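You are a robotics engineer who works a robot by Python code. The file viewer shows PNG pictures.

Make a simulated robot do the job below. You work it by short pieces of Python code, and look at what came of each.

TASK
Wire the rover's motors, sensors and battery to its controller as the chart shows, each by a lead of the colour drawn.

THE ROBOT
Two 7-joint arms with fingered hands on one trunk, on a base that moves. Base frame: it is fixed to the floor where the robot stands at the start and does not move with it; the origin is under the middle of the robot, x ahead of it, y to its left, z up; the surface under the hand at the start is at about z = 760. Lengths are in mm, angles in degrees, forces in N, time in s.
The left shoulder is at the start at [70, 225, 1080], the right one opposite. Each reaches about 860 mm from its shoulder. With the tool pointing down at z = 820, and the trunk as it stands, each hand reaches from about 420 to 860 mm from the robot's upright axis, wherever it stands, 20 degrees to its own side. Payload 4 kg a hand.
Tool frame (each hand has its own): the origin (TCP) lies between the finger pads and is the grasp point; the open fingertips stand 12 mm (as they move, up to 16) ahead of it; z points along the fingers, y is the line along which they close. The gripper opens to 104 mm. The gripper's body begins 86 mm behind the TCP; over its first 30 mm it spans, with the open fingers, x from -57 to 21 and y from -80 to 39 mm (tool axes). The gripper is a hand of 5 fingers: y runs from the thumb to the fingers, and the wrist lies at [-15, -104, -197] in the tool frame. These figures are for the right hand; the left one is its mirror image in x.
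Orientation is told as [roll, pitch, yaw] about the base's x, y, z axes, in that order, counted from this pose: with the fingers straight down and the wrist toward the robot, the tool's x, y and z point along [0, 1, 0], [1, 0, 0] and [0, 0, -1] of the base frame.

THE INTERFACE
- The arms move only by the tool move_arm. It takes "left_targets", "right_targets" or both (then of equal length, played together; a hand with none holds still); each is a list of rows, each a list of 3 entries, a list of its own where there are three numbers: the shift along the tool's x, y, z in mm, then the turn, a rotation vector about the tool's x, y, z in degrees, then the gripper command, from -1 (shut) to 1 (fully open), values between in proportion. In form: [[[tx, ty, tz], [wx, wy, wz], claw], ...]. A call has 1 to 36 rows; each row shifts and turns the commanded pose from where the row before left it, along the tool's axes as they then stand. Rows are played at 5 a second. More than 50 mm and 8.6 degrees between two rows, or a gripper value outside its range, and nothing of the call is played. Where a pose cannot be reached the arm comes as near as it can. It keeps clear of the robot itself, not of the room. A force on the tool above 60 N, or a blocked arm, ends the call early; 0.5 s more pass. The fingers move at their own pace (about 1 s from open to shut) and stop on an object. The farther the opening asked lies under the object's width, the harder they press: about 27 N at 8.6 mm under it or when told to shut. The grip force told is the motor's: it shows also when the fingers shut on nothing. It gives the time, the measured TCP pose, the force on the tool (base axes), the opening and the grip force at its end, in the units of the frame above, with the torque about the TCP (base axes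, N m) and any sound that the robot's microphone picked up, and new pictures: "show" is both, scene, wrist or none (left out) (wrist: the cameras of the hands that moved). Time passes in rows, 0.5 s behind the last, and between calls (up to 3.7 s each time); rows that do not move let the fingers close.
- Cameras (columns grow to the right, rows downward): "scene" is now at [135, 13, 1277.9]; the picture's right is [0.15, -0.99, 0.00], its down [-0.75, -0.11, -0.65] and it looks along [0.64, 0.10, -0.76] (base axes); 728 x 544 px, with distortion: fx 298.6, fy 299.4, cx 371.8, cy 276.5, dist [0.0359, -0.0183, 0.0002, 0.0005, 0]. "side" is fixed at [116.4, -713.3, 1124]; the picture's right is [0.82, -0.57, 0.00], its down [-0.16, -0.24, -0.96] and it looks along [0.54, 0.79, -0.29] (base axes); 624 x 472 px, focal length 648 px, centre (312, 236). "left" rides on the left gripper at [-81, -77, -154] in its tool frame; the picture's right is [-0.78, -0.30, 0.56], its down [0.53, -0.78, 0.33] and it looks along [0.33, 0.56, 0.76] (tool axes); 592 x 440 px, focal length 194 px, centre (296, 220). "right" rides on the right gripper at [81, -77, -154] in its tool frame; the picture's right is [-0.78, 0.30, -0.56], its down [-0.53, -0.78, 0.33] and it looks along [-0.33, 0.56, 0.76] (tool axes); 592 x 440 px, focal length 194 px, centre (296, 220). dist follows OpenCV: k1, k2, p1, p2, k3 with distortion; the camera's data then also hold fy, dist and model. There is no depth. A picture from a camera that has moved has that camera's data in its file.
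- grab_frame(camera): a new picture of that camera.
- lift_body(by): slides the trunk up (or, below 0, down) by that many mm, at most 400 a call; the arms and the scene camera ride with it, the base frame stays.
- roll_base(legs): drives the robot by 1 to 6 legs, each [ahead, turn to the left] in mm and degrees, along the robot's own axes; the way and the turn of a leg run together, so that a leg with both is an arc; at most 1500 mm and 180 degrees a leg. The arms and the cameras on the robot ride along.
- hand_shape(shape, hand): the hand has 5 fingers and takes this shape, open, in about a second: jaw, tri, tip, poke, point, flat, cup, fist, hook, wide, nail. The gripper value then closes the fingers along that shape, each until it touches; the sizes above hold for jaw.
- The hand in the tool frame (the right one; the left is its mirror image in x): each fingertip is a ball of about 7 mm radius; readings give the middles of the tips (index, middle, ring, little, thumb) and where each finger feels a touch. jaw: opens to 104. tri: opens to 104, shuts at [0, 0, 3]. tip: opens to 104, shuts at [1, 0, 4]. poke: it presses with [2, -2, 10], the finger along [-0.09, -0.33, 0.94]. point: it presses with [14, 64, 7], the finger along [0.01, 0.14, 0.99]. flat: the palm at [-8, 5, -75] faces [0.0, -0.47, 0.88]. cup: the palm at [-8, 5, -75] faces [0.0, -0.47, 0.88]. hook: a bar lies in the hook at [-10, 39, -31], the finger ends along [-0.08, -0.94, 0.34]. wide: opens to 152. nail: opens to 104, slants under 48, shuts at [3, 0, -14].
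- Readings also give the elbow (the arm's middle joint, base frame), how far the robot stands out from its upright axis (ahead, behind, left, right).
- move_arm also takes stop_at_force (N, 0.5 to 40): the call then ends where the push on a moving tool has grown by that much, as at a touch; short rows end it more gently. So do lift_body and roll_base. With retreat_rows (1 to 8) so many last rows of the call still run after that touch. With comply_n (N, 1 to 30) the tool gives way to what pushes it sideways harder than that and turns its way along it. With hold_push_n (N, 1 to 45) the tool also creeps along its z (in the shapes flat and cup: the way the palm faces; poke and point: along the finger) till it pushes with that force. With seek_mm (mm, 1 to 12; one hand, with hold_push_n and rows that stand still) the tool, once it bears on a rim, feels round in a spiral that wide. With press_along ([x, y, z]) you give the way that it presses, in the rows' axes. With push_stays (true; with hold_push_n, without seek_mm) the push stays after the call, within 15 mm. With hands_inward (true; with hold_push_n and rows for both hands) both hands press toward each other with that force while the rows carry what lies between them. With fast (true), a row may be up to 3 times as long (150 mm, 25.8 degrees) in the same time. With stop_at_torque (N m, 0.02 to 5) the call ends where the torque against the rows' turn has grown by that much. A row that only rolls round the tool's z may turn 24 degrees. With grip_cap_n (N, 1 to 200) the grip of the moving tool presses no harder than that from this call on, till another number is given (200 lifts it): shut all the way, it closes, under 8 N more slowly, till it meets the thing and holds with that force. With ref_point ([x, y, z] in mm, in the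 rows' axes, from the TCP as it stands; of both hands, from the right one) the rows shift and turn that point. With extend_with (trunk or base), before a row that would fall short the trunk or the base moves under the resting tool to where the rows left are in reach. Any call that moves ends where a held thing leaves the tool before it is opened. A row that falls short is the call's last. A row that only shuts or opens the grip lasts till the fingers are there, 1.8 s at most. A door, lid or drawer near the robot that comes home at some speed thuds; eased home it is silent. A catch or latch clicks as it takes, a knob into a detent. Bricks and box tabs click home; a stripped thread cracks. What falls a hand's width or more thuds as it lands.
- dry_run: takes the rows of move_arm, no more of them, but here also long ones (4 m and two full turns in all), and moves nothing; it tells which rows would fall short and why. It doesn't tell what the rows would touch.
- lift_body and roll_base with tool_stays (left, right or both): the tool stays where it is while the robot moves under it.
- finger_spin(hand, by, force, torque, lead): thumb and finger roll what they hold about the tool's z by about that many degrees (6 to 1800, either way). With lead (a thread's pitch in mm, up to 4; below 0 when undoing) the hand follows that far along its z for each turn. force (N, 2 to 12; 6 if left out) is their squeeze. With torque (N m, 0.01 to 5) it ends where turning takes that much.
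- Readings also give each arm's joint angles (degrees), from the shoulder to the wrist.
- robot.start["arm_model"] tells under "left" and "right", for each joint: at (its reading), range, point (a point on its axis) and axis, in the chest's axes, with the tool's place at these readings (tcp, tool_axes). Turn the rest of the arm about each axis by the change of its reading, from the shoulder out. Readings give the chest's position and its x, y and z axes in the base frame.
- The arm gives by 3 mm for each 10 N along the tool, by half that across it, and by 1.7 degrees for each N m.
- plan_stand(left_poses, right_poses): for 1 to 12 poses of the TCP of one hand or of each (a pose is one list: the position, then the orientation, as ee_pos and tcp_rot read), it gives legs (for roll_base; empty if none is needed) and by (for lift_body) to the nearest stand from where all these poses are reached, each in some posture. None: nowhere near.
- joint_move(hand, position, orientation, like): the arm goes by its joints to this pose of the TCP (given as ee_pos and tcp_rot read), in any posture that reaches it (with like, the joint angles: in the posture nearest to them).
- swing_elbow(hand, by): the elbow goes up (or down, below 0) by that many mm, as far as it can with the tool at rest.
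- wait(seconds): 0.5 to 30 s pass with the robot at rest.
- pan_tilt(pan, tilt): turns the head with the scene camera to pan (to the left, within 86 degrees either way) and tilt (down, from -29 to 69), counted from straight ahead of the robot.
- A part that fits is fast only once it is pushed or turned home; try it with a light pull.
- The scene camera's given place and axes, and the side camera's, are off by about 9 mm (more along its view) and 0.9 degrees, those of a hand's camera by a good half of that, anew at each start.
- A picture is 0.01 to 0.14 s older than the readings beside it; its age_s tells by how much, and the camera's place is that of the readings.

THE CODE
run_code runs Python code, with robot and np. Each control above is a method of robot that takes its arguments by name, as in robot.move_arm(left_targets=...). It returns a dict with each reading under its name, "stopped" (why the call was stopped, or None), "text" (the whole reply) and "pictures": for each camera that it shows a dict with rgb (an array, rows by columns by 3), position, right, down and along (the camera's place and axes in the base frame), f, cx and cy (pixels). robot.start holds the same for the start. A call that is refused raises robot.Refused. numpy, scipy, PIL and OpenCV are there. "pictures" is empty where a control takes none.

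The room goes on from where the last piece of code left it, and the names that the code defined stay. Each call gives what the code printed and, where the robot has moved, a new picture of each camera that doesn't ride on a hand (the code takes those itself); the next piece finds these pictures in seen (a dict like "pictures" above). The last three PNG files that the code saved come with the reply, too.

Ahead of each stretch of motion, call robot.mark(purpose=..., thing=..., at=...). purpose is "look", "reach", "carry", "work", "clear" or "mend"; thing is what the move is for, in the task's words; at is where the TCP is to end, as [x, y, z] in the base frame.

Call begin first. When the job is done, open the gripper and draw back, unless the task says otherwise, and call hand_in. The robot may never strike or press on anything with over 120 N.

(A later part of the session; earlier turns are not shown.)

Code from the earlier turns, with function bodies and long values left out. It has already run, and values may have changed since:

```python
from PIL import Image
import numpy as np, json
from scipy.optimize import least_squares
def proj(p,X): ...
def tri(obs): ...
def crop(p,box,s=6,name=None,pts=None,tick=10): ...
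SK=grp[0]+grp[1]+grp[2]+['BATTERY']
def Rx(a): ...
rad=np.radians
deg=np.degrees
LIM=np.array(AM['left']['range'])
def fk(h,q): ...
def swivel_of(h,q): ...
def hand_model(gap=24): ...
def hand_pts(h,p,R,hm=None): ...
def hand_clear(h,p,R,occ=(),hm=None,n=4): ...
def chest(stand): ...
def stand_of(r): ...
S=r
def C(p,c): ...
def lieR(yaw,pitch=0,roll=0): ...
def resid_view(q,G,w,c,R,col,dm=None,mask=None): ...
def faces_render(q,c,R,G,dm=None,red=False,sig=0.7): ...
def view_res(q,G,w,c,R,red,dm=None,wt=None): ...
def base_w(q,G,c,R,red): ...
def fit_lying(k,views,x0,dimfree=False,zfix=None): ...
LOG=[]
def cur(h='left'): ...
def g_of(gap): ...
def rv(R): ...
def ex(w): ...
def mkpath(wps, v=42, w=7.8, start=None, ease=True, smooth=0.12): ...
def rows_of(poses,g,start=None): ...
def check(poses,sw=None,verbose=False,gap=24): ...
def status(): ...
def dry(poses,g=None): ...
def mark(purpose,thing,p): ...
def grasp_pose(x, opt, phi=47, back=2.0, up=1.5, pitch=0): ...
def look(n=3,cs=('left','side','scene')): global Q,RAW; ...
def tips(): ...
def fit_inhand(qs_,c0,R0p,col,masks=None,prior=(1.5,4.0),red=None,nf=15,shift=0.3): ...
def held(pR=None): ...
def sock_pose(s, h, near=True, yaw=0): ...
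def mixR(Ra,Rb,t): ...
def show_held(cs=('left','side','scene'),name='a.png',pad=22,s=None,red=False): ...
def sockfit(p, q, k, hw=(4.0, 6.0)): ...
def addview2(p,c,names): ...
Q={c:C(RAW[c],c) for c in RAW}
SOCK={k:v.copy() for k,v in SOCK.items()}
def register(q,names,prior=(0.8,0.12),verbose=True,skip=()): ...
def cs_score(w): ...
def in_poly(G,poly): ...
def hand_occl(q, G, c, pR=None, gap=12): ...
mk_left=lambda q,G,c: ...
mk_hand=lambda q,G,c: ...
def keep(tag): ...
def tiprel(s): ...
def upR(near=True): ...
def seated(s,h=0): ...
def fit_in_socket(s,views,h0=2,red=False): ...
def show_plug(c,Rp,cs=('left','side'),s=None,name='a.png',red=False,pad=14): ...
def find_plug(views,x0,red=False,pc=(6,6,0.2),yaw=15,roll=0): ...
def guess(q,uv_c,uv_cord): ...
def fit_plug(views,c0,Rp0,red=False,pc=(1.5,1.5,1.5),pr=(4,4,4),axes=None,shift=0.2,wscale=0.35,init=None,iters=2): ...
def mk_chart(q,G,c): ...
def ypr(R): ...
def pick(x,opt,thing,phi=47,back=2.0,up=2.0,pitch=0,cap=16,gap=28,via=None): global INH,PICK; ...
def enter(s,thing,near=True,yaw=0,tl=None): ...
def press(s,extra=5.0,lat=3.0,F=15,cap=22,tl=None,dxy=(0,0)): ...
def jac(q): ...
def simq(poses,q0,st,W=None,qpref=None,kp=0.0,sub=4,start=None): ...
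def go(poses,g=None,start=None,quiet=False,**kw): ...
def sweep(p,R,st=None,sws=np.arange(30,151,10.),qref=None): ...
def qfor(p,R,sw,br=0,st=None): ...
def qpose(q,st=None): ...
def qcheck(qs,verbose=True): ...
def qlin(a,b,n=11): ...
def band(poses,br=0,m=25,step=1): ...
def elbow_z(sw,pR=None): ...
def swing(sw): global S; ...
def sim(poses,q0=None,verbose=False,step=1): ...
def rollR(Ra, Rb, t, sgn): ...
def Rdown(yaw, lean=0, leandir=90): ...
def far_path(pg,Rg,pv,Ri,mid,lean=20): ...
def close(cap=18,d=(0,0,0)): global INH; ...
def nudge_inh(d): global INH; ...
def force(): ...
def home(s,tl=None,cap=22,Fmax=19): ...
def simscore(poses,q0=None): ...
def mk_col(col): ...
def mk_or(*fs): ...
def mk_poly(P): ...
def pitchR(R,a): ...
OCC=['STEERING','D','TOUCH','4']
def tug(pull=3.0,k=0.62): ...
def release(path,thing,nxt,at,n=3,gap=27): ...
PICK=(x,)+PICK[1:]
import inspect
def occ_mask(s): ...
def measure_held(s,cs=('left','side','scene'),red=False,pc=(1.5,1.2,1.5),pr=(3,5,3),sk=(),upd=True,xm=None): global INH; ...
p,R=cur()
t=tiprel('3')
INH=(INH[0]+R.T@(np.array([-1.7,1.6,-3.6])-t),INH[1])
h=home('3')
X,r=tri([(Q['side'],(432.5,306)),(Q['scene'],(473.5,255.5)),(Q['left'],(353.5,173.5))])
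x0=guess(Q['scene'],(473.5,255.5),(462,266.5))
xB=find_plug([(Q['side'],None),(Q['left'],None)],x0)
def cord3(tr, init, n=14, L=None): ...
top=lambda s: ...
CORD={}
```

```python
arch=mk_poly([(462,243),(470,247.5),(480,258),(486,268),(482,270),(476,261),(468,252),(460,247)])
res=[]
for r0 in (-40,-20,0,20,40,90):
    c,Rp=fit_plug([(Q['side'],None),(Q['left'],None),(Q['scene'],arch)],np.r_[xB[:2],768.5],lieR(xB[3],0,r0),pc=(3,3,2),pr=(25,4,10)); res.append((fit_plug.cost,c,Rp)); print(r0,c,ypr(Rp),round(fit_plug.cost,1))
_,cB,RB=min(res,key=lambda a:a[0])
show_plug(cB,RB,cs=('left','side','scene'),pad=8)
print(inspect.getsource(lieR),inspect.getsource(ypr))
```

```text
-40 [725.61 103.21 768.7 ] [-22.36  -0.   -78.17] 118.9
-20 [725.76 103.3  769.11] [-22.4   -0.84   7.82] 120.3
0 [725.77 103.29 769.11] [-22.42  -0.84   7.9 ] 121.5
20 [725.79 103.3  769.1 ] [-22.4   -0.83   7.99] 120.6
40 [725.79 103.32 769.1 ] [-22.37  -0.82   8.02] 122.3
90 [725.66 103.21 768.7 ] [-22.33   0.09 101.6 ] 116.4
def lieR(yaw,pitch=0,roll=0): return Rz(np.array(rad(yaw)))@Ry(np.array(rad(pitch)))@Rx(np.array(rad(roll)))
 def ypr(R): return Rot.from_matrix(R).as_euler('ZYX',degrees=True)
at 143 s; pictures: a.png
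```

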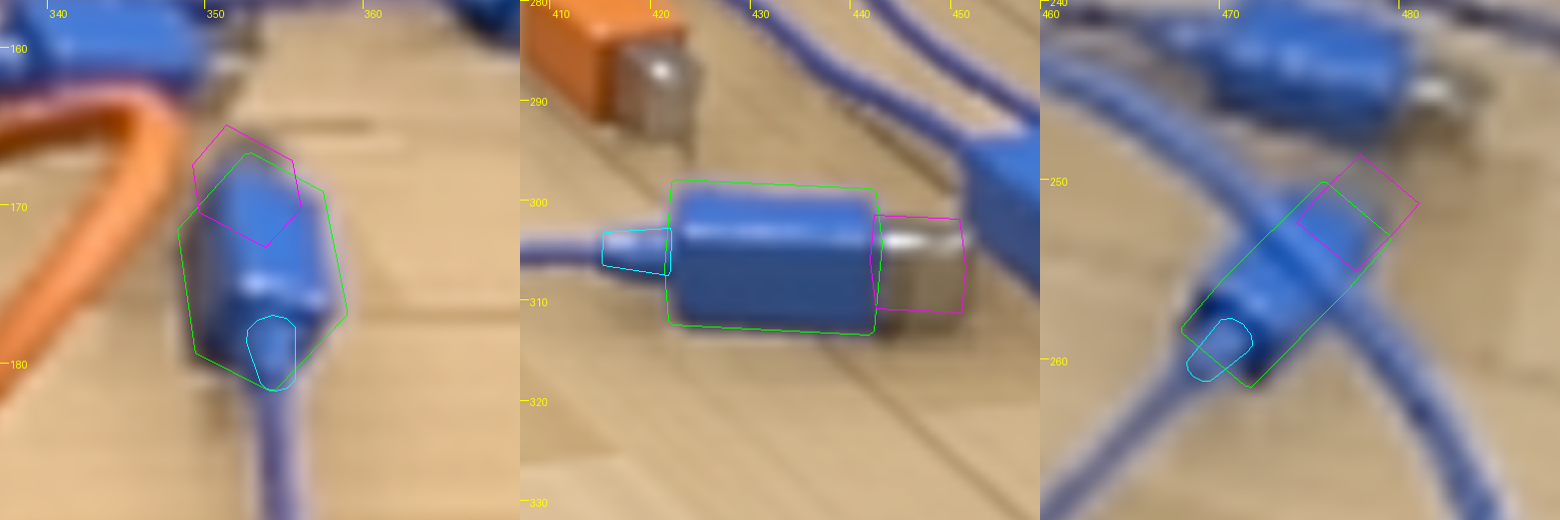

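```python
xB=np.array([726.0,103.4,767.3,-22.0])
for obs in ([(Q['side'],(268,191)),(Q['scene'],(397,258.3))],[(Q['side'],(305,229)),(Q['scene'],(427,265.5))],[(Q['side'],(354,293)),(Q['scene'],(449,275.5))]): print(tri(obs))
CORD['3']=cord3([(Q['side'],[(258.5,212),(259,200),(262,193),(268,191),(276,193.5),(284,201),(296,215),(305,229),(313,247),(324,263),(338,277),(354,293),(370,302),(392,305.5),(412,305)]),
 (Q['scene'],[(379,264.5),(386,260.5),(397,258.3),(410,258.5),(422,262.5),(432,269),(441,274.5),(449,275.5),(455,273),(464,264)]),
 (Q['left'],[(310,244),(324,228),(342,216),(362,204),(380,193),(390,189),(388,198),(381,205),(368,207.5),(360,204),(356,196),(354.5,184)])],
 [top('3'),(530,290,890),(550,240,880),(580,190,830),(620,145,790),(665,130,772),xB[:3]-lieR(xB[3])[:,0]*23])
print(CORD['3'][::6].round())
CORD['D']=cord3([(Q['side'],[(303.5,222),(305,210),(309,205.5),(315,204.5),(324,208),(333,216),(334.5,223),(332,230),(326,232),(318,226),(308,219),(298,211),(286,197),(277,187),(269,181)]),
 (Q['scene'],[(403.5,255),(406,250),(412,246),(418,244.3),(408,246.5),(398,247.5),(388,244.5),(377,242),(360,239)]),
 (Q['left'],[(326,194),(336,178),(347,165),(338,165.5),(322,171),(304,180),(288,186)])],
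 [top('D'),(600,255,878),(630,260,860),(640,320,820),(620,400,840),(590,460,885),top('STEERING')])
print(CORD['D'][::6].round())
def cord_clear(p,R,q=None,gap=27,keys=None):
    out=[]; H=hand_pts('left',p,R,hand_model(gap))
    if q is not None:
        c,Rc=chest(stand_of(S)); _,_,sh,e,w=fk('left',q); H['forearm']=((e+(w-e)*np.linspace(0,1,10)[:,None])@Rc.T+c,np.full(10,42.))
    for k,Cv in CORD.items():
        if keys and k not in keys: continue
        b=min((round(float((np.linalg.norm(P[:,None]-Cv,axis=-1).min(1)-rr-2).min())),nm) for nm,(P,rr) in H.items()); out.append((b[0],k,b[1]))
    return sorted(out)
for opt in (1,2):
    for phi in (47,55,62,68):
        pg,Rg=grasp_pose(xB,opt,phi); print(opt,phi,hand_clear('left',pg,Rg,OCC,hand_model(27),2),cord_clear(pg,Rg))
        if phi in (55,62): sweep(pg,Rg,sws=np.arange(40,131,15.))
```

```text
(array([534.09, 267.98, 904.33]), [array([ 0.07, -0.06]), array([-0.02,  0.06])])
(array([573.09, 205.68, 861.2 ]), [array([ 0.11, -0.09]), array([-0.03,  0.08])])
(array([628.19, 150.4 , 779.26]), [array([-0.22,  0.18]), array([ 0.05, -0.14])])
cord length 373 cost 4.5
[[528. 310. 849.]
 [528. 306. 876.]
 [529. 290. 896.]
 [537. 265. 904.]
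 [547. 241. 900.]
 [557. 219. 888.]
 [566. 201. 871.]
 [575. 187. 849.]
 [586. 177. 827.]
 [602. 167. 808.]
 [618. 155. 790.]
 [636. 142. 775.]
 [660. 132. 767.]
 [685. 122. 767.]]
cord length 379 cost 9.1
[[588. 268. 849.]
 [591. 262. 876.]
 [606. 244. 883.]
 [624. 239. 867.]
 [633. 255. 847.]
 [633. 278. 831.]
 [630. 303. 826.]
 [626. 331. 829.]
 [616. 355. 835.]
 [603. 376. 847.]
 [592. 396. 862.]
 [581. 418. 876.]
 [574. 443. 879.]
 [574. 465. 863.]]
1 47 [(-8.4, 'cam', 'plugD'), (-6.1, 'cam', 'ctl')] [(-7, 'D', 'cam'), (16, '3', 'fingers'), (43, '4', 'wrist')]
1 55 [(2.4, 'cam', 'plugD'), (10.8, 'fingers', 'table')] [(-9, 'D', 'cam'), (17, '3', 'fingers'), (51, '4', 'cam')]
  sw 40 room 58 body 86 [  30.   31.  -24.   60.   81.  -51. -111.] [-99.  51.  69.]
  sw 55 room 77 body 98 [  35.   37.  -40.   60.   93.  -44. -111.] [-87.  44.  69.]
  sw 70 room 94 body 107 [  42.   42.  -58.   60.  108.  -36. -113.] [-72.  36.  67.]
  sw 85 room 110 body 114 [  51.   45.  -77.   60.  126.  -29. -120.] [-54.  29.  60.]
  sw 100 room 114 body 117 [  61.   45.  -97.   60.  150.  -24. -132.] [-30.  24.  48.]
  sw 115 room 114 body 117 [  71.   43. -117.   60. -179.  -22. -151.] [ 1. 22. 29.]
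  sw 130 room 103 body 114 [  79.   39. -135.   60. -149.  -24. -170.] [31. 24. 10.]
1 62 [(11.7, 'fingers', 'table'), (19.2, 'cam', 'plugD')] [(-8, 'D', 'cam'), (19, '3', 'fingers'), (51, '4', 'cam')]
  sw 40 room 48 body 86 [  36.   30.  -26.   54.   80.  -57. -107.] [-100.   57.   73.]
  sw 55 room 68 body 97 [  40.   36.  -42.   54.   93.  -50. -107.] [-87.  50.  73.]
  sw 70 room 86 body 105 [  46.   40.  -60.   54.  107.  -43. -109.] [-73.  43.  71.]
  sw 85 room 97 body 111 [  55.   42.  -79.   54.  124.  -37. -113.] [-56.  37.  67.]
  sw 100 room 97 body 114 [  63.   42.  -98.   54.  145.  -32. -122.] [-35.  32.  58.]
  sw 115 room 97 body 114 [  72.   40. -117.   54.  169.  -29. -135.] [-11.  29.  45.]
  sw 130 room 97 body 111 [  79.   36. -135.   54. -166.  -29. -149.] [14. 29. 31.]
1 68 [(12.3, 'fingers', 'table'), (36.0, 'curled', 'table')] [(-10, 'D', 'cam'), (20, '3', 'fingers'), (55, '4', 'cam')]
2 47 [(7.1, 'palm', 'PUSHER_m'), (7.5, 'curled', 'table')] [(-22, '4', 'wrist'), (2, '3', 'curled'), (85, 'D', 'palm')]
2 55 [(11.9, 'fingers', 'table'), (16.5, 'curled', 'table')] [(-9, '4', 'wrist'), (11, '3', 'curled'), (81, 'D', 'palm')]
  sw 40 room -18 body 53 [ 32.  16. -39.  65. -18. -82. 141.] [162.  82. -39.]
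  sw 55 room -4 body 67 [ 38.  21. -54.  65.  -7. -84. 149.] [173.  84. -31.]
  sw 70 room 15 body 78 [ 46.  25. -70.  65.   5. -84. 157.] [-175.   84.  -23.]
  sw 85 room 39 body 86 [ 54.  26. -86.  65.  16. -83. 165.] [-164.   83.  -15.]
  sw 100 room 62 body 90 [  63.   26. -103.   65.   28.  -80.  173.] [-152.   80.   -7.]
  sw 115 room 60 body 90 [  71.   23. -119.   65.   39.  -75.  180.] [-141.   75.   -0.]
  sw 130 room 45 body 88 [  77.   18. -134.   65.   49.  -69. -174.] [-131.   69.    6.]
2 62 [(12.6, 'fingers', 'table'), (24.1, 'curled', 'table')] [(8, '4', 'wrist'), (17, '3', 'curled'), (81, 'D', 'palm')]
  sw 40 room -28 body 54 [ 36.  15. -39.  61. -13. -85. 134.] [167.  85. -46.]
  sw 55 room -11 body 67 [ 41.  20. -54.  61.  -1. -86. 142.] [179.  86. -38.]
  sw 70 room 15 body 78 [ 48.  23. -70.  61.  11. -86. 150.] [-169.   86.  -30.]
  sw 85 room 42 body 85 [ 56.  25. -86.  61.  23. -83. 158.] [-157.   83.  -22.]
  sw 100 room 64 body 89 [  64.   25. -102.   61.   35.  -80.  165.] [-145.   80.  -15.]
  sw 115 room 56 body 90 [  72.   22. -118.   61.   46.  -74.  171.] [-134.   74.   -9.]
  sw 130 room 46 body 87 [  78.   18. -134.   61.   58.  -68.  176.] [-122.   68.   -4.]
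2 68 [(13.1, 'fingers', 'table'), (29.2, 'curled', 'table')] [(20, '3', 'tips'), (25, '4', 'wrist'), (83, 'D', 'palm')]
at 143 s; pictures: none, as the robot has not moved
```

```python
print(LIM.T)
def simc(path,q0=None,step=2,verbose=True,keys=None):
    qs=sim(path,q0)
    cc=[cord_clear(p,R,q,keys=keys)[0] for (p,R),q in zip(path,qs)]; i=min(range(len(cc)),key=lambda j:cc[j][0]); print('cords',cc[i],'@',i)
    if verbose:
        for i in list(range(0,len(path),step))+[len(path)-1]: print(' ',i,path[i][0].round(),'sw',round(deg(swivel_of('left',qs[i]))),qs[i].round(),hand_clear('left',*path[i],OCC,None,1)[0],cc[i])
    return qs
xg=xB.copy(); xg[3]=-19
pg,Rg=grasp_pose(xg,1,61)
p,R=cur()
path1=mkpath([(p-R[:,2]*22+[0,0,4],R),(p-R[:,2]*42+[5,0,45],mixR(R,Rg,0.08)),((590,340,945),mixR(R,Rg,0.3)),((680,230,935),mixR(R,Rg,0.7)),(pg+[0,12,100],mixR(R,Rg,0.97)),(pg+[0,0,55],Rg)])
qs=simc(path1); dry(path1)
def inh_for(x,pg,Rg):
    c=Rg.T@(x[:3]+[0,0,1.0]-pg); c[1]=-1.3; return (c,Rg.T@lieR(x[3]))
sv=INH; INH=inh_for(xg,pg,Rg); pv,Ri=sock_pose('EDGE',24); print(hand_clear('left',*sock_pose('EDGE',0),OCC)); INH=sv
path2=mkpath([(pg+[0,3,30],Rg),(pg+[-5,30,130],mixR(Rg,Ri,0.06)),((670,240,990),mixR(Rg,Ri,0.28)),((600,390,1000),mixR(Rg,Ri,0.6)),((505,540,925),mixR(Rg,Ri,0.92)),(pv+[0,0,15],Ri),(pv,Ri)],start=(pg,Rg))
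q1=simq([(pg,Rg)],qs[-1],stand_of(S))[-1]
qs2=simc(path2,q1,keys=['4','D'])
```

```text
[[ -66.  -23. -147.    2. -164. -115. -172.]
 [ 170.  147.  147.  144.  164.  115.  172.]]
n=19 room 66@18 body 82 joint 28(j1)@1 hand (7.2, 'tips', 'plug3')@0 max dq 7 end sw 40 [ 34.  34. -24.  67.  75. -59. -95.]
cords (10, 'D', 'palm') @ 0
  0 [530. 330. 846.] sw 41 [-36.  27.  33. 108.  86. -44.   7.] (7.2, 'tips', 'plug3') (10, 'D', 'palm')
  2 [540. 346. 913.] sw 43 [-37.  34.  41. 112.  92. -51.  -1.] (62.7, 'tips', 'plug3') (35, 'D', 'curled')
  4 [572. 343. 940.] sw 43 [-31.  42.  40. 108.  95. -55. -12.] (88.5, 'tips', 'plug3') (63, '3', 'tips')
  6 [603. 335. 945.] sw 43 [-23.  47.  34. 102.  98. -58. -26.] (102.7, 'tips', 'plug3') (79, '3', 'tips')
  8 [631. 307. 943.] sw 44 [-13.  52.  24.  97.  97. -59. -38.] (95.9, 'tips', 'plugD') (77, 'D', 'tips')
  10 [659. 268. 940.] sw 45 [  1.  53.  10.  93.  95. -60. -48.] (95.8, 'tips', 'plugD') (67, 'D', 'tips')
  12 [682. 226. 934.] sw 43 [ 14.  51.  -2.  89.  90. -62. -59.] (108.6, 'curled', 'back') (71, 'D', 'tips')
  14 [707. 171. 916.] sw 41 [ 27.  45. -13.  82.  83. -64. -70.] (94.3, 'curled', 'back') (89, '4', 'palm')
  16 [722. 122. 879.] sw 40 [ 34.  38. -21.  74.  76. -63. -84.] (89.5, 'curled', 'back') (45, '4', 'cam')
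  18 [723. 105. 827.] sw 40 [ 34.  34. -24.  67.  75. -59. -95.] (60.8, 'cam', 'plugD') (18, 'D', 'cam')
  18 [723. 105. 827.] sw 40 [ 34.  34. -24.  67.  75. -59. -95.] (60.8, 'cam', 'plugD') (18, 'D', 'cam')
every row is in reach
[(9.2, 'tips', 'EDGE_m'), (14.7, 'wrist', 'lwall'), (15.6, 'fingers', 'EDGE_m'), (18.6, 'curled', 'EDGE_m')]
n=22 room 17@20 body 88 joint 28(j1)@18 hand (14.6, 'wrist', 'lwall')@20 max dq 10 end sw 39 [-32.  37.  58.  54. 117. -85. -33.]
cords (-13, 'D', 'cam') @ 0
  0 [723. 107. 794.] sw 39 [  33.   32.  -24.   62.   76.  -57. -100.] (31.4, 'cam', 'plugD') (-13, 'D', 'cam')
  2 [720. 124. 875.] sw 41 [ 33.  38. -21.  74.  77. -63. -86.] (92.0, 'curled', 'back') (45, '4', 'cam')
  4 [708. 161. 938.] sw 41 [ 30.  45. -15.  82.  83. -67. -72.] (96.6, 'curled', 'back') (97, '4', 'fingers')
  6 [679. 222. 985.] sw 43 [ 19.  54.  -2.  91.  93. -68. -59.] (114.3, 'curled', 'back') (107, 'D', 'tips')
  8 [654. 276. 994.] sw 43 [  3.  57.  14.  94. 101. -67. -52.] (127.2, 'palm', 'back') (110, 'D', 'tips')
  10 [630. 330. 998.] sw 41 [-11.  55.  30.  95. 106. -69. -44.] (142.4, 'palm', 'back') (129, 'D', 'tips')
  12 [ 604.  383. 1000.] sw 38 [-21.  50.  44.  94. 109. -72. -36.] (160.7, 'tips', 'plugSTEERING') (106, 'D', 'tips')
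  14 [571. 437. 990.] sw 36 [-29.  44.  54.  93. 112. -76. -30.] (135.4, 'tips', 'plugSTEERING') (94, 'D', 'tips')
  16 [533. 491. 961.] sw 36 [-35.  38.  60.  88. 114. -79. -26.] (107.4, 'wrist', 'lwall') (87, 'D', 'tips')
  18 [504. 543. 923.] sw 39 [-38.  35.  63.  78. 117. -81. -24.] (59.3, 'wrist', 'lwall') (98, 'D', 'tips')
  20 [486. 591. 859.] sw 40 [-35.  37.  60.  58. 117. -84. -30.] (14.6, 'wrist', 'lwall') (122, 'D', 'tips')
  21 [486. 592. 841.] sw 39 [-32.  37.  58.  54. 117. -85. -33.] (14.7, 'wrist', 'lwall') (122, 'D', 'tips')
at 143 s; pictures: scene, side
```

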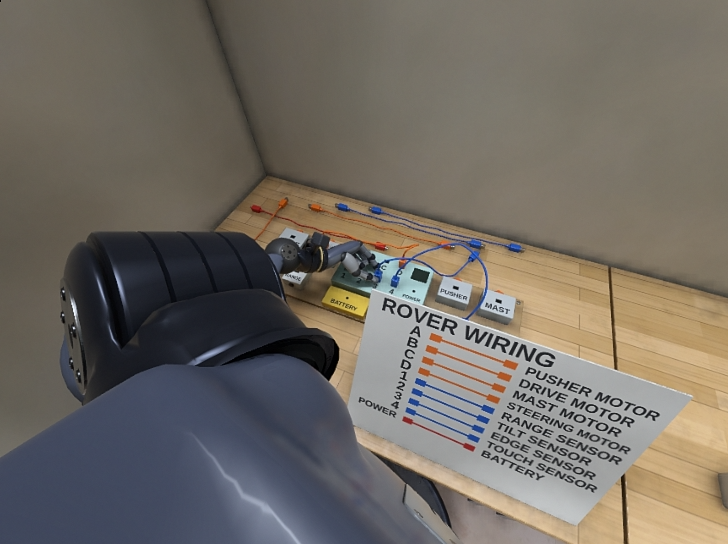

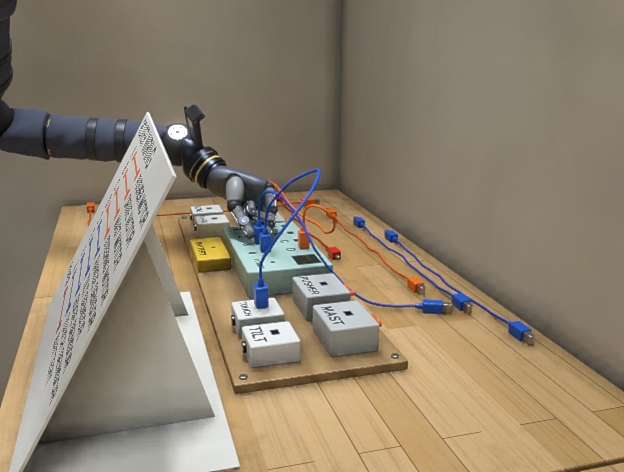

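```python
pg,Rg=grasp_pose(xg,1,58); print(hand_clear('left',pg,Rg,OCC,hand_model(27)))
p,R=cur()
path1=mkpath([(p-R[:,2]*22+[0,0,4],R),(p-R[:,2]*42+[5,0,45],mixR(R,Rg,0.08)),((590,340,945),mixR(R,Rg,0.3)),((680,230,935),mixR(R,Rg,0.7)),(pg+[0,12,100],mixR(R,Rg,0.97)),(pg+[0,0,55],Rg)])
qs=simc(path1,verbose=False)
release(path1,'blue plug in socket 3','other plug of the blue lead (for EDGE)',pg)
look()
Q['left']=register(C(RAW['left'],'left'),SK,skip=OCC)[0] if False else Q['left']
Q['side']=register(C(RAW['side'],'side'),SK,prior=(0.5,0.03),verbose=False,skip=OCC)[0]
x1=find_plug([(Q['side'],None),(Q['left'],mk_left)],xB); print(x1)
show_plug(x1[:3],lieR(x1[3]))
Image.fromarray(RAW['left']['rgb'].astype(np.uint8)).resize((1184,880),Image.LANCZOS).save('c.png')
```

```text
[(9.0, 'cam', 'plugD'), (11.2, 'fingers', 'table'), (27.9, 'cam', 'ctl'), (34.7, 'curled', 'table')]
n=19 room 69@18 body 82 joint 28(j1)@1 hand (7.3, 'tips', 'plug3')@0 max dq 7 end sw 40 [ 32.  34. -23.  69.  74. -56. -96.]
cords (9, 'D', 'cam') @ 18
t 149.6 stop: None | p [721.15 104.59 825.1 ] F [ 0.13 -0.7   0.4 ] Tq [ 0.    0.02 -0.03] gap 26.0 gf 0.1 
  q [31.3, 33.8, -22.8, 69.1, 74.1, -56.6, -95.9] sw 40 arm clear 69 chest z 1237.8 tips [-0.4, 21.3, 4.9] [0.2, -20.6, 3.2]
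   left joints allow a turn about the tool's z of : [170.0, -90.0]
  err [-1.3  -0.03 -1.5 ] [-0.06  0.13  0.09]
[727.03 103.09 767.72 -21.67]
at 150 s; pictures: scene, side, a.png, c.png
```

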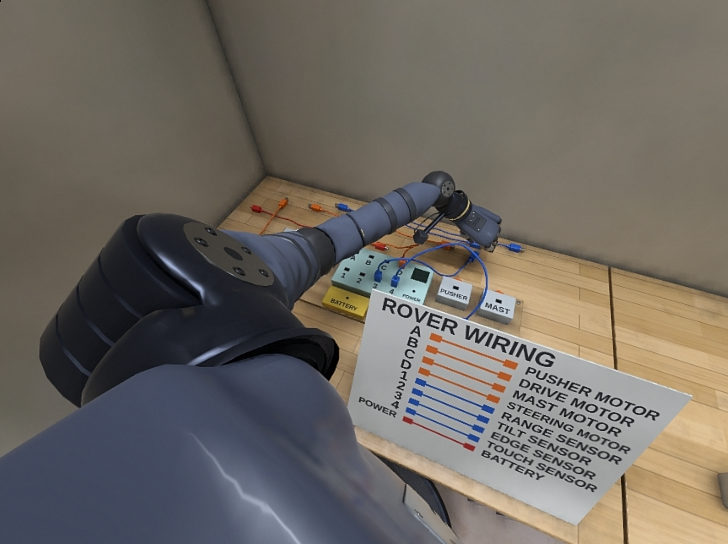

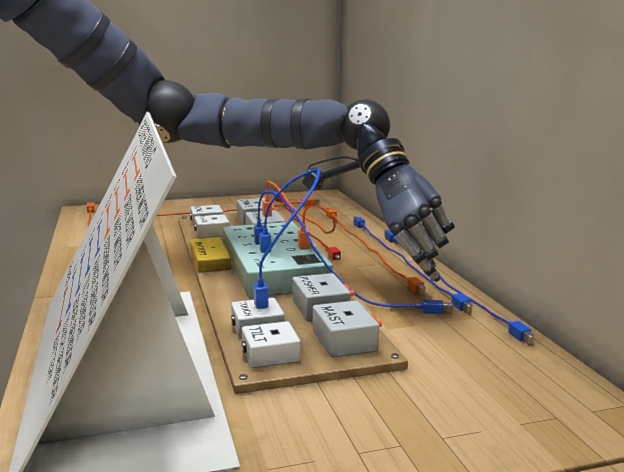

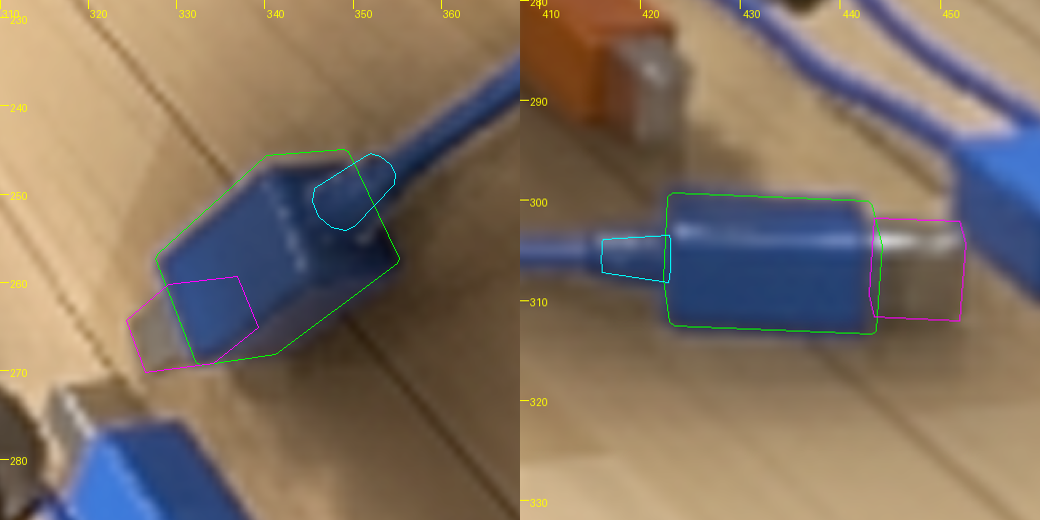

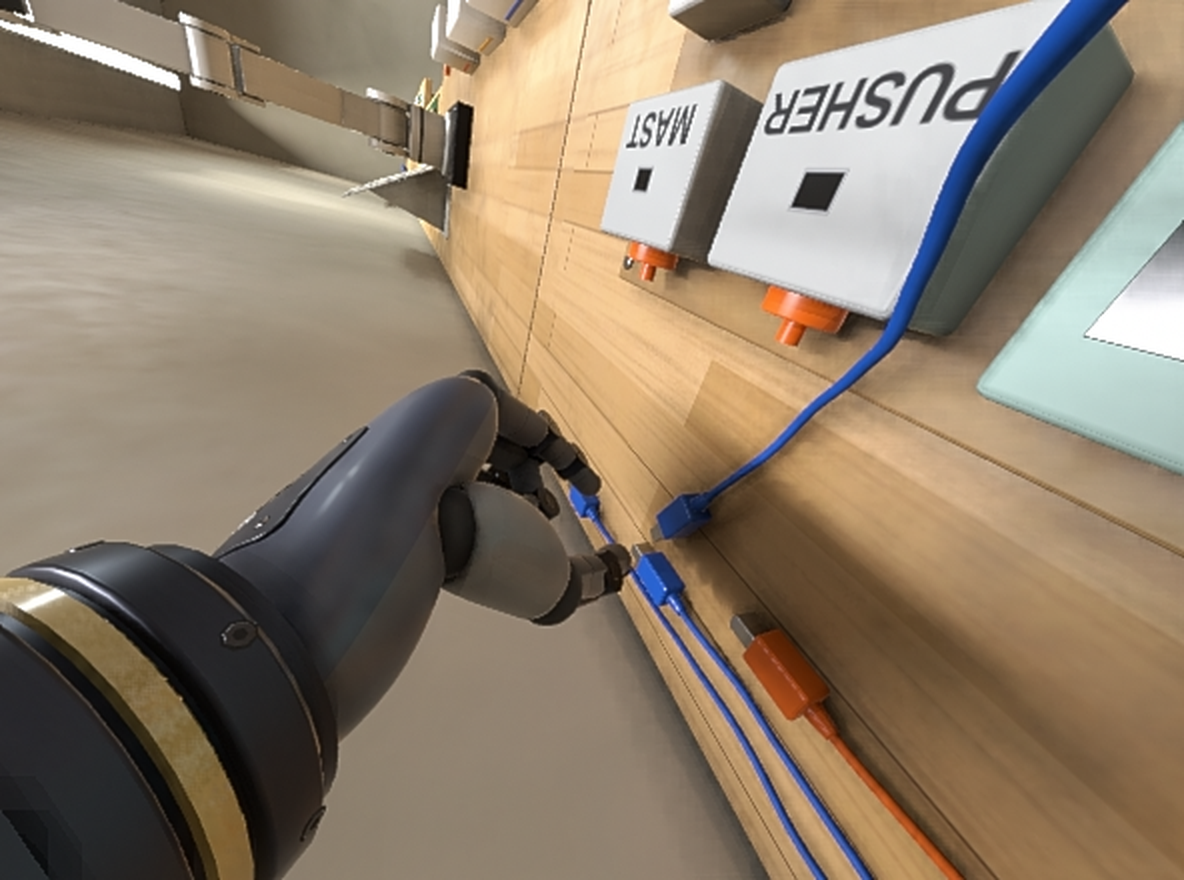

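```python
c,Rp=fit_plug([(Q['side'],None),(Q['left'],mk_left)],x1[:3]+[0,0,0.7],lieR(x1[3],0,8),pc=(3,3,2),pr=(25,4,10)); print(c,ypr(Rp))
xg=np.array([726.7,103.2,767.3,-20.5])
pick(xg,1,'other plug of the blue lead (for EDGE)',phi=58,gap=27,up=2.2)
if not S['stopped'] or cur()[0][2]<PICK[2][2]+3:
    close(18)
    look(); show_held()
```

```text
[726.62 103.47 768.79] [-21.66  -0.38   8.28]
[(10.2, 'cam', 'plugD'), (11.9, 'fingers', 'table'), (28.6, 'cam', 'ctl'), (35.4, 'curled', 'table')]
above: err [ 2.2  -1.57  0.9 ] None
t 152.1 stop: None | p [722.77 103.23 773.6 ] F [1.11 0.16 0.4 ] Tq [ 0.01  0.01 -0.01] gap 26.0 gf 0.1 
  q [31.5, 29.8, -22.6, 58.3, 77.5, -54.2, -107.9] sw 38 arm clear 52 chest z 1237.8 tips [-0.4, 21.3, 4.9] [-0.4, -22.3, 3.6]
   left_touch : [None, None, None, None, [-4.5, -25.0, 11.3]]
   left joints allow a turn about the tool's z of : [170.0, -90.0]
  err [-1.22 -0.66  1.3 ] [-0.09  0.04 -0.31]
t 153.4 stop: None | p [722.89 103.48 773.6 ] F [ 0.79 -0.16  0.7 ] Tq [-0.04  0.02  0.03] gap 11.3 gf 8.0 
  q [31.5, 29.8, -22.6, 58.3, 77.5, -54.2, -107.9] sw 38 arm clear 52 chest z 1237.8 tips [-1.8, 11.1, 4.1] [0.2, -15.3, 3.0]
   left_mean force : [-0.11, -0.17, 0.57]
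   left_touch : [[-1.1, 7.0, 5.5], None, None, None, [-0.5, -9.7, 2.8]]
   right_mean force : [-0.25, 0.08, 0.16]
   left joints allow a turn about the tool's z of : [170.0, -90.0]
  err [0.13 0.25 0.  ] [-0.09  0.04 -0.  ]
in hand [ 0.3  -1.3   6.43]
at 153 s; pictures: scene, side, a.png
```

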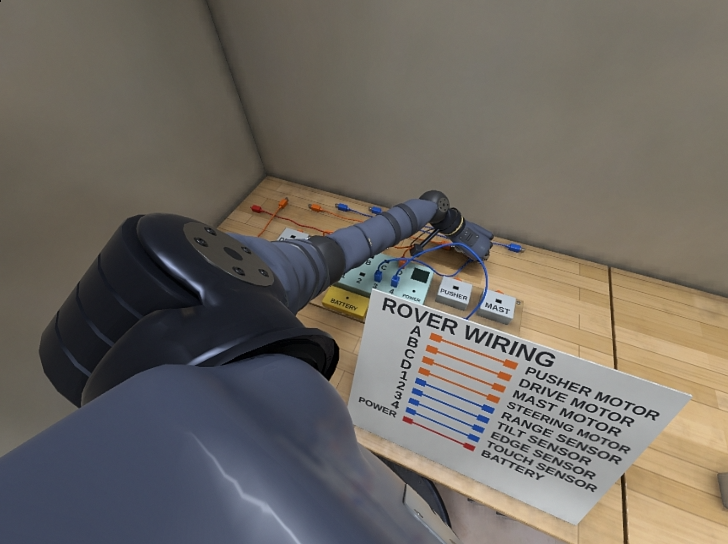

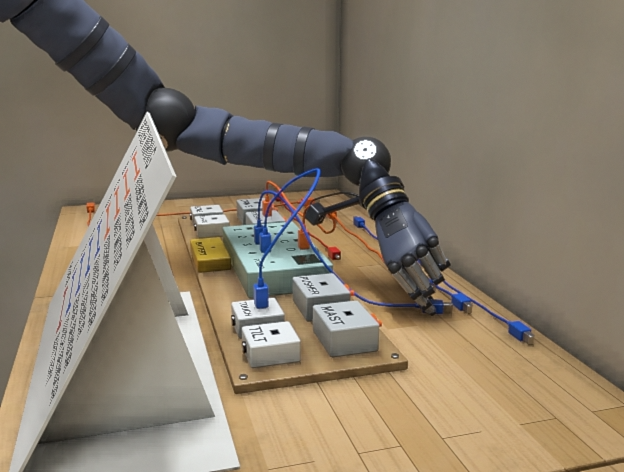

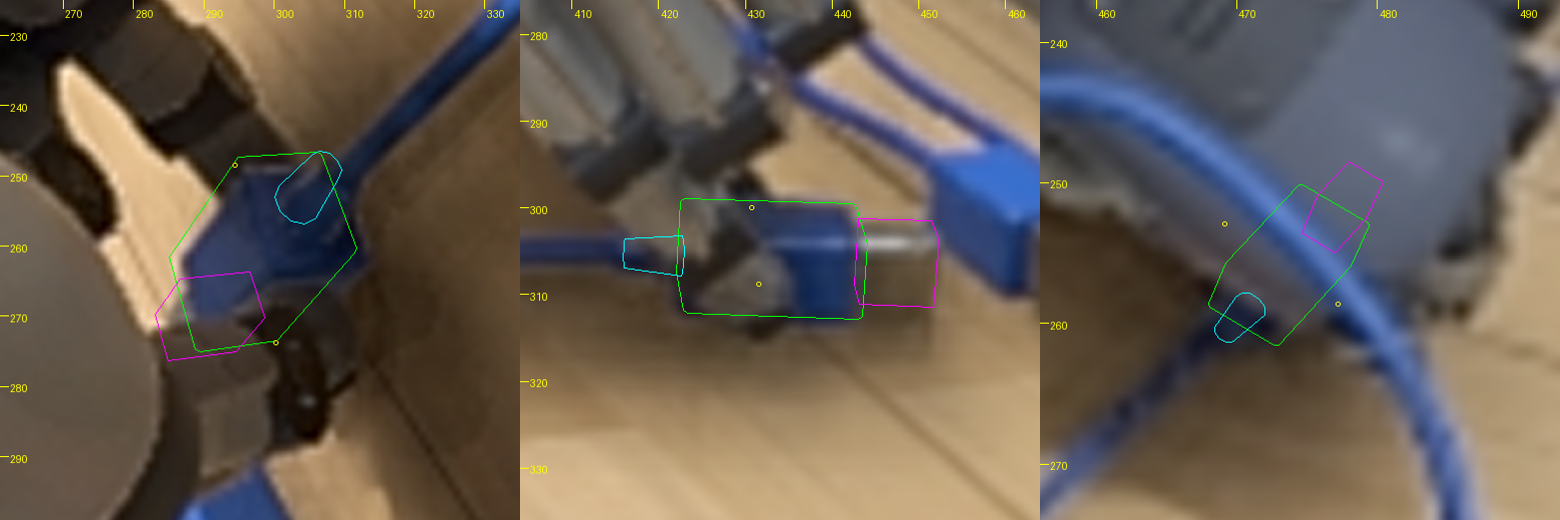

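```python
S=robot.wait(seconds=0.5); LOG.append(S); status()
look(); 
c0,Rp0=held()
Q['side']=register(C(RAW['side'],'side'),SK,prior=(0.5,0.03),verbose=False,skip=OCC)[0]
c,Rp=fit_plug([(Q['side'],mk_hand),(Q['left'],mk_left)],c0,Rp0,pc=(1.5,1.5,1.5),pr=(15,4,5)); print(c,ypr(Rp))
show_plug(c,Rp)
```

```text
t 153.9 stop: None | p [722.89 103.48 773.8 ] F [ 0.48 -0.79  0.9 ] Tq [0.01 0.03 0.  ] gap 11.3 gf 8.0 
  q [31.5, 29.8, -22.6, 58.3, 77.5, -54.2, -107.9] sw 38 arm clear 52 chest z 1237.8 tips [-1.8, 11.1, 4.1] [0.2, -15.3, 3.0]
   left_mean force : [0.71, -0.2, 1.24]
   left_touch : [[-1.1, 7.4, 5.5], None, None, None, [0.3, -9.9, 3.0]]
   right_mean force : [-0.27, -0.1, -0.08]
[726.98 104.24 767.86] [-24.61  -2.65  11.44]
at 154 s; pictures: scene, side, a.png
```

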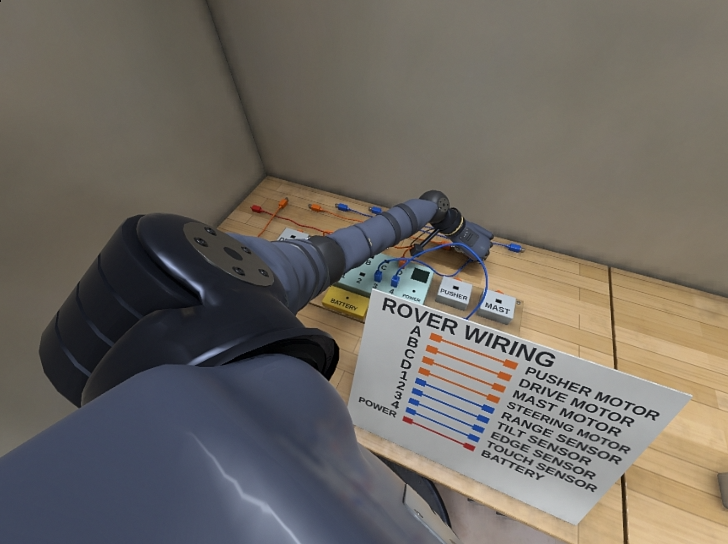

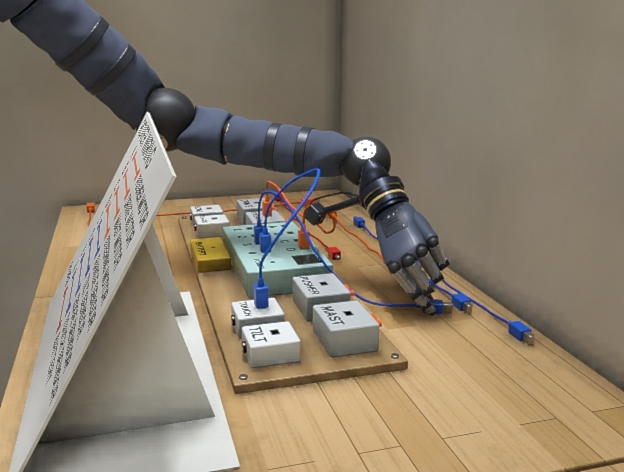

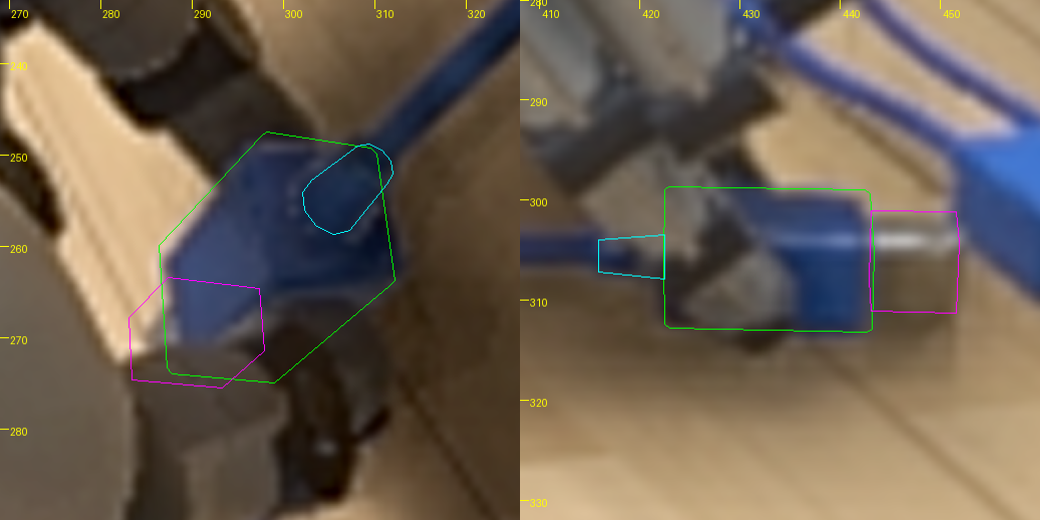

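```python
p,R=cur(); INH=(R.T@(np.array([726.9,103.9,768.2])-p),R.T@lieR(-22.5,-1,7))
pv,Ri=sock_pose('EDGE',24); print(hand_clear('left',*sock_pose('EDGE',0),OCC)); pg,Rg=p,R
path2=mkpath([(pg+[0,3,30],Rg),(pg+[-5,30,130],mixR(Rg,Ri,0.06)),((670,240,990),mixR(Rg,Ri,0.28)),((600,390,1000),mixR(Rg,Ri,0.6)),((505,535,925),mixR(Rg,Ri,0.92)),(pv+[0,-2,15],Ri),(pv,Ri)],v=38)
qs2=simc(path2,keys=['4'],step=4); dry(path2)
```

```text
[(8.6, 'tips', 'EDGE_m'), (15.1, 'fingers', 'EDGE_m'), (20.4, 'curled', 'EDGE_m'), (29.1, 'curled', 'board')]
n=23 room 31@22 body 87 joint 26(j1)@19 hand (23.9, 'cam', 'plugD')@0 max dq 9 end sw 38 [-35.  32.  61.  63. 114. -77. -26.]
cords (28, '4', 'cam') @ 1
  0 [723. 105. 794.] sw 38 [  32.   31.  -23.   62.   77.  -56. -104.] (23.9, 'cam', 'plugD') (37, '4', 'cam')
  4 [711. 152. 931.] sw 40 [ 29.  44. -14.  82.  82. -65. -77.] (97.7, 'curled', 'back') (89, '4', 'palm')
  8 [658. 266. 993.] sw 42 [  2.  55.  14.  96.  98. -64. -53.] (130.1, 'palm', 'back') (117, '4', 'tips')
  12 [ 611.  369. 1000.] sw 37 [-21.  48.  43.  98. 105. -67. -37.] (163.1, 'tips', 'plug3') (161, '4', 'tips')
  16 [544. 471. 971.] sw 35 [-35.  36.  60.  96. 110. -72. -23.] (121.8, 'tips', 'plugSTEERING') (220, '4', 'tips')
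  20 [491. 573. 890.] sw 39 [-39.  31.  64.  76. 114. -76. -21.] (46.9, 'wrist', 'lwall') (299, '4', 'tips')
  22 [486. 594. 841.] sw 38 [-35.  32.  61.  63. 114. -77. -26.] (29.3, 'wrist', 'lwall') (318, '4', 'tips')
every row is in reach
at 154 s; pictures: scene, side
```

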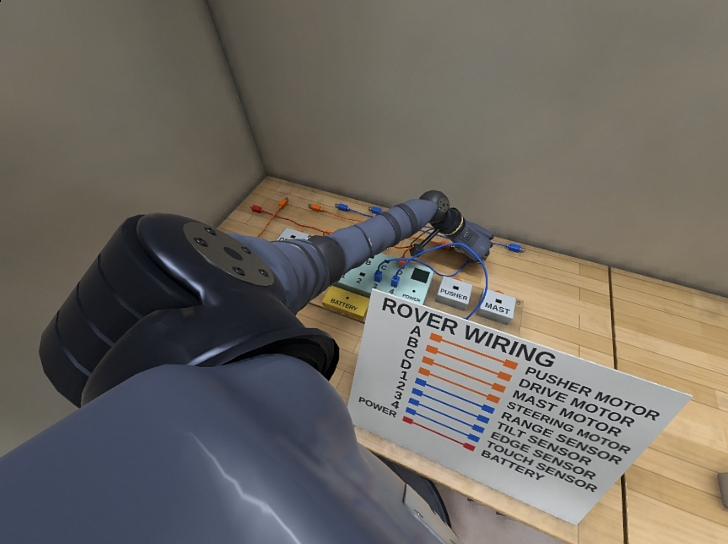

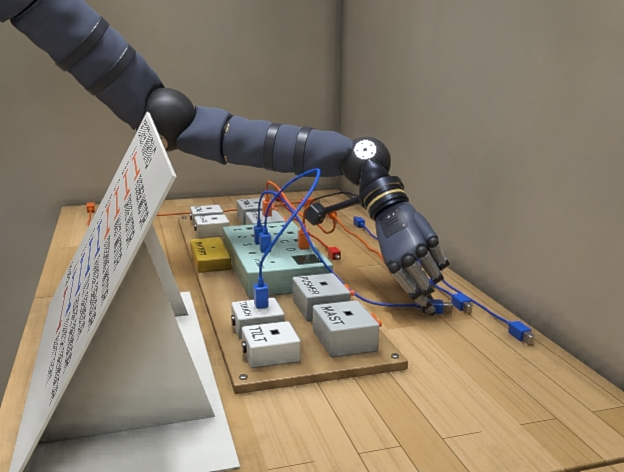

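```python
mark('carry','blue plug to the EDGE sensor',pv)
go(path2[:13],grip_cap_n=20)
look()
crop(Q['side'],(150,60,450,340),4).save('a.png'); Image.fromarray(RAW['left']['rgb'].astype(np.uint8)).resize((1184,880),Image.LANCZOS).save('c.png')
```

```text
t 157.2 stop: None | p [609.81 370.4  998.  ] F [ 0.25 -0.13  0.  ] Tq [ 0.03 -0.01 -0.02] gap 9.8 gf 9.2 
  q [-22.3, 48.5, 43.2, 98.4, 106.3, -66.7, -37.1] sw 38 arm clear 168 chest z 1236.6 tips [-1.8, 11.1, 4.1] [-1.1, -14.1, 3.4]
   left_touch : [[-0.7, 7.0, 3.6], None, None, None, [-1.3, -9.4, 3.7]]
   left joints allow a turn about the tool's z of : [140.0, -230.0]
  err [-1.05  1.02 -1.8 ] [-0.21 -0.12 -0.05]
at 158 s; pictures: scene, side, a.png, c.png
```

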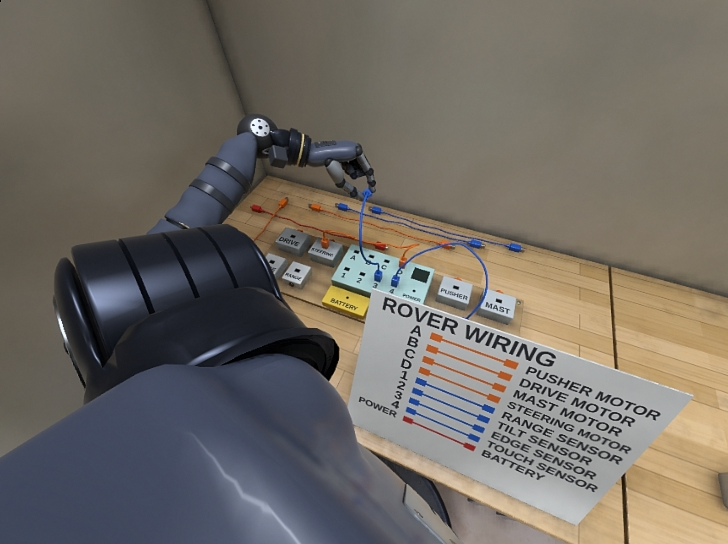

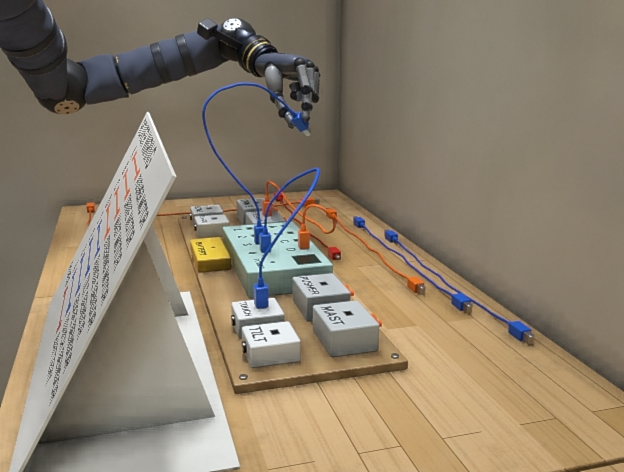

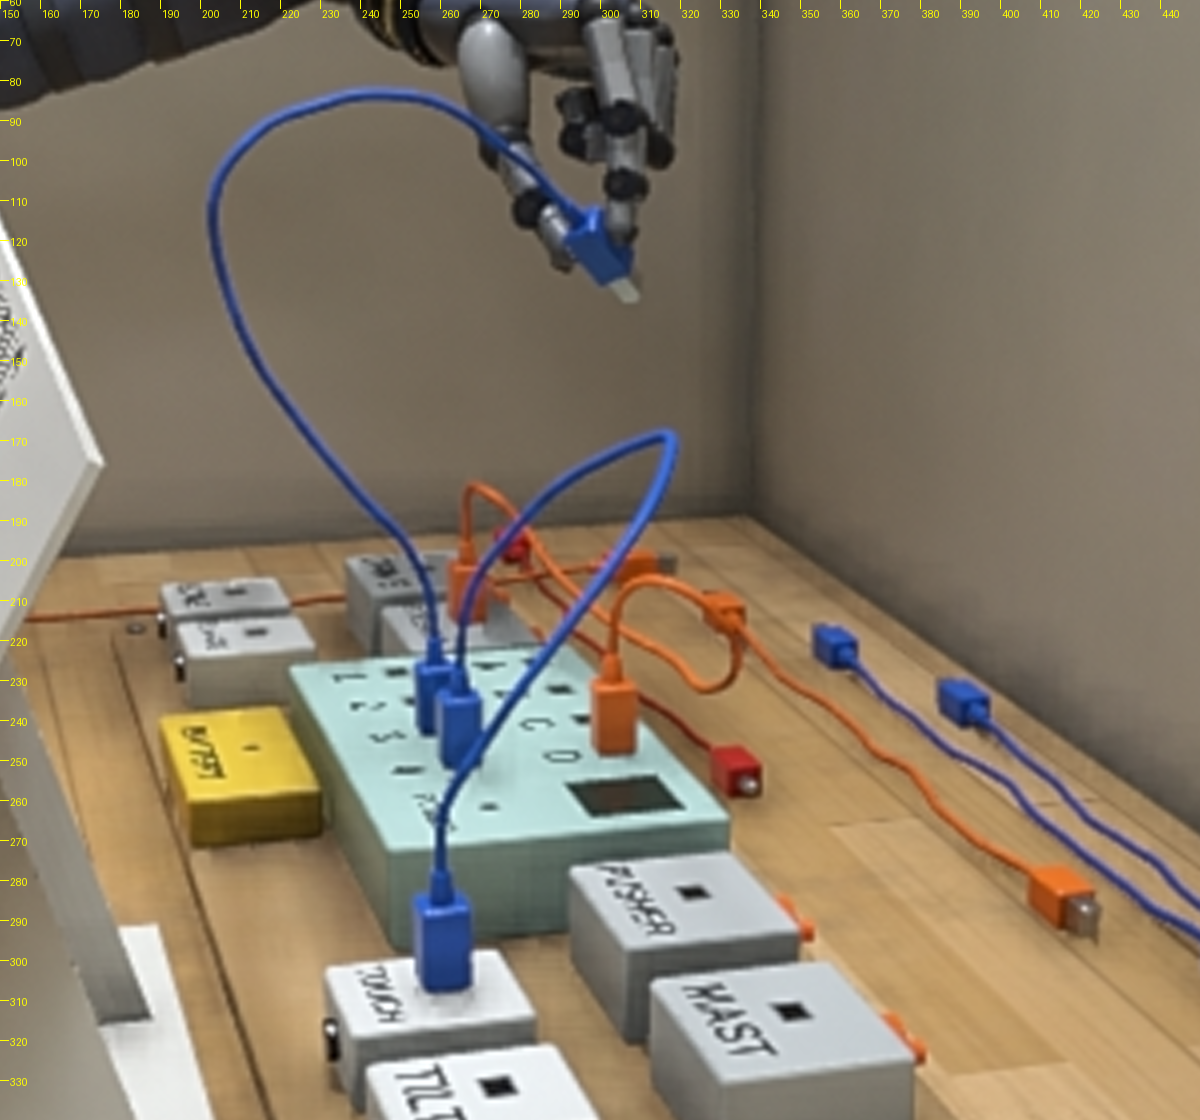

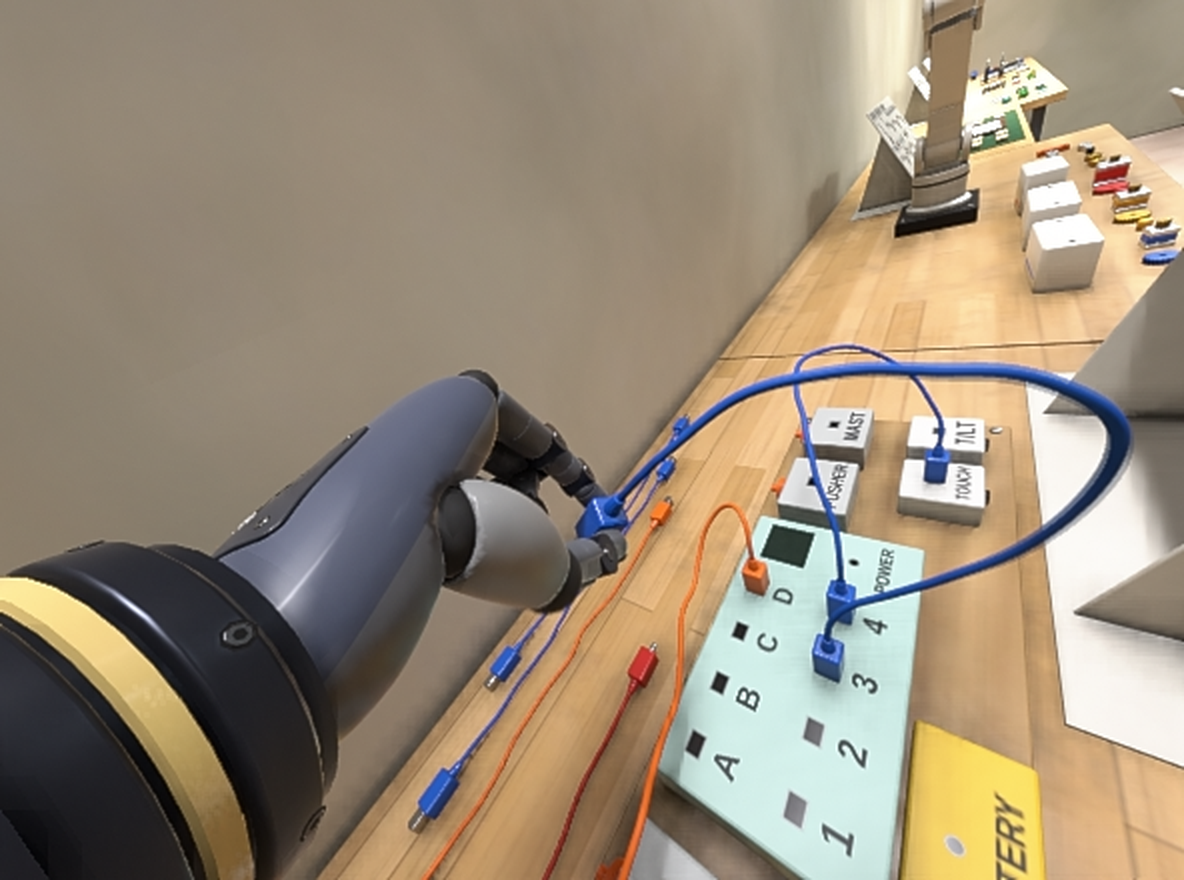

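```python
look(n=5)
Q['side']=register(C(RAW['side'],'side'),SK,prior=(0.5,0.03),verbose=False,skip=OCC)[0]
Q['scene']=register(C(RAW['scene'],'scene'),SK,prior=(1.0,0.1),verbose=False,skip=OCC)[0]
c0,Rp0=held(); p,R=cur()
print('before',INH[0],ypr(INH[1]))
for r0 in (0,15):
    c,Rp=fit_plug([(Q['side'],mk_hand),(Q['left'],mk_left),(Q['scene'],mk_hand)],c0,Rp0@Rx(np.array(rad(r0))),pc=(2,2,2),pr=(15,8,8)); print(R.T@(c-p),'turn in plug axes',deg(rv(Rp0.T@Rp)),fit_plug.cost)
show_plug(c,Rp,cs=('left','side','scene'))
```

```text
before [ 0.09 -1.83  6.65] [   1.97  -30.99 -173.85]
[-1.04 -2.33  7.85] turn in plug axes [-8.   -1.86  8.61] 394.6482507929179
[-1.24 -2.27  7.8 ] turn in plug axes [-7.6  -2.33  8.91] 408.9882211109508
at 158 s; pictures: a.png
```

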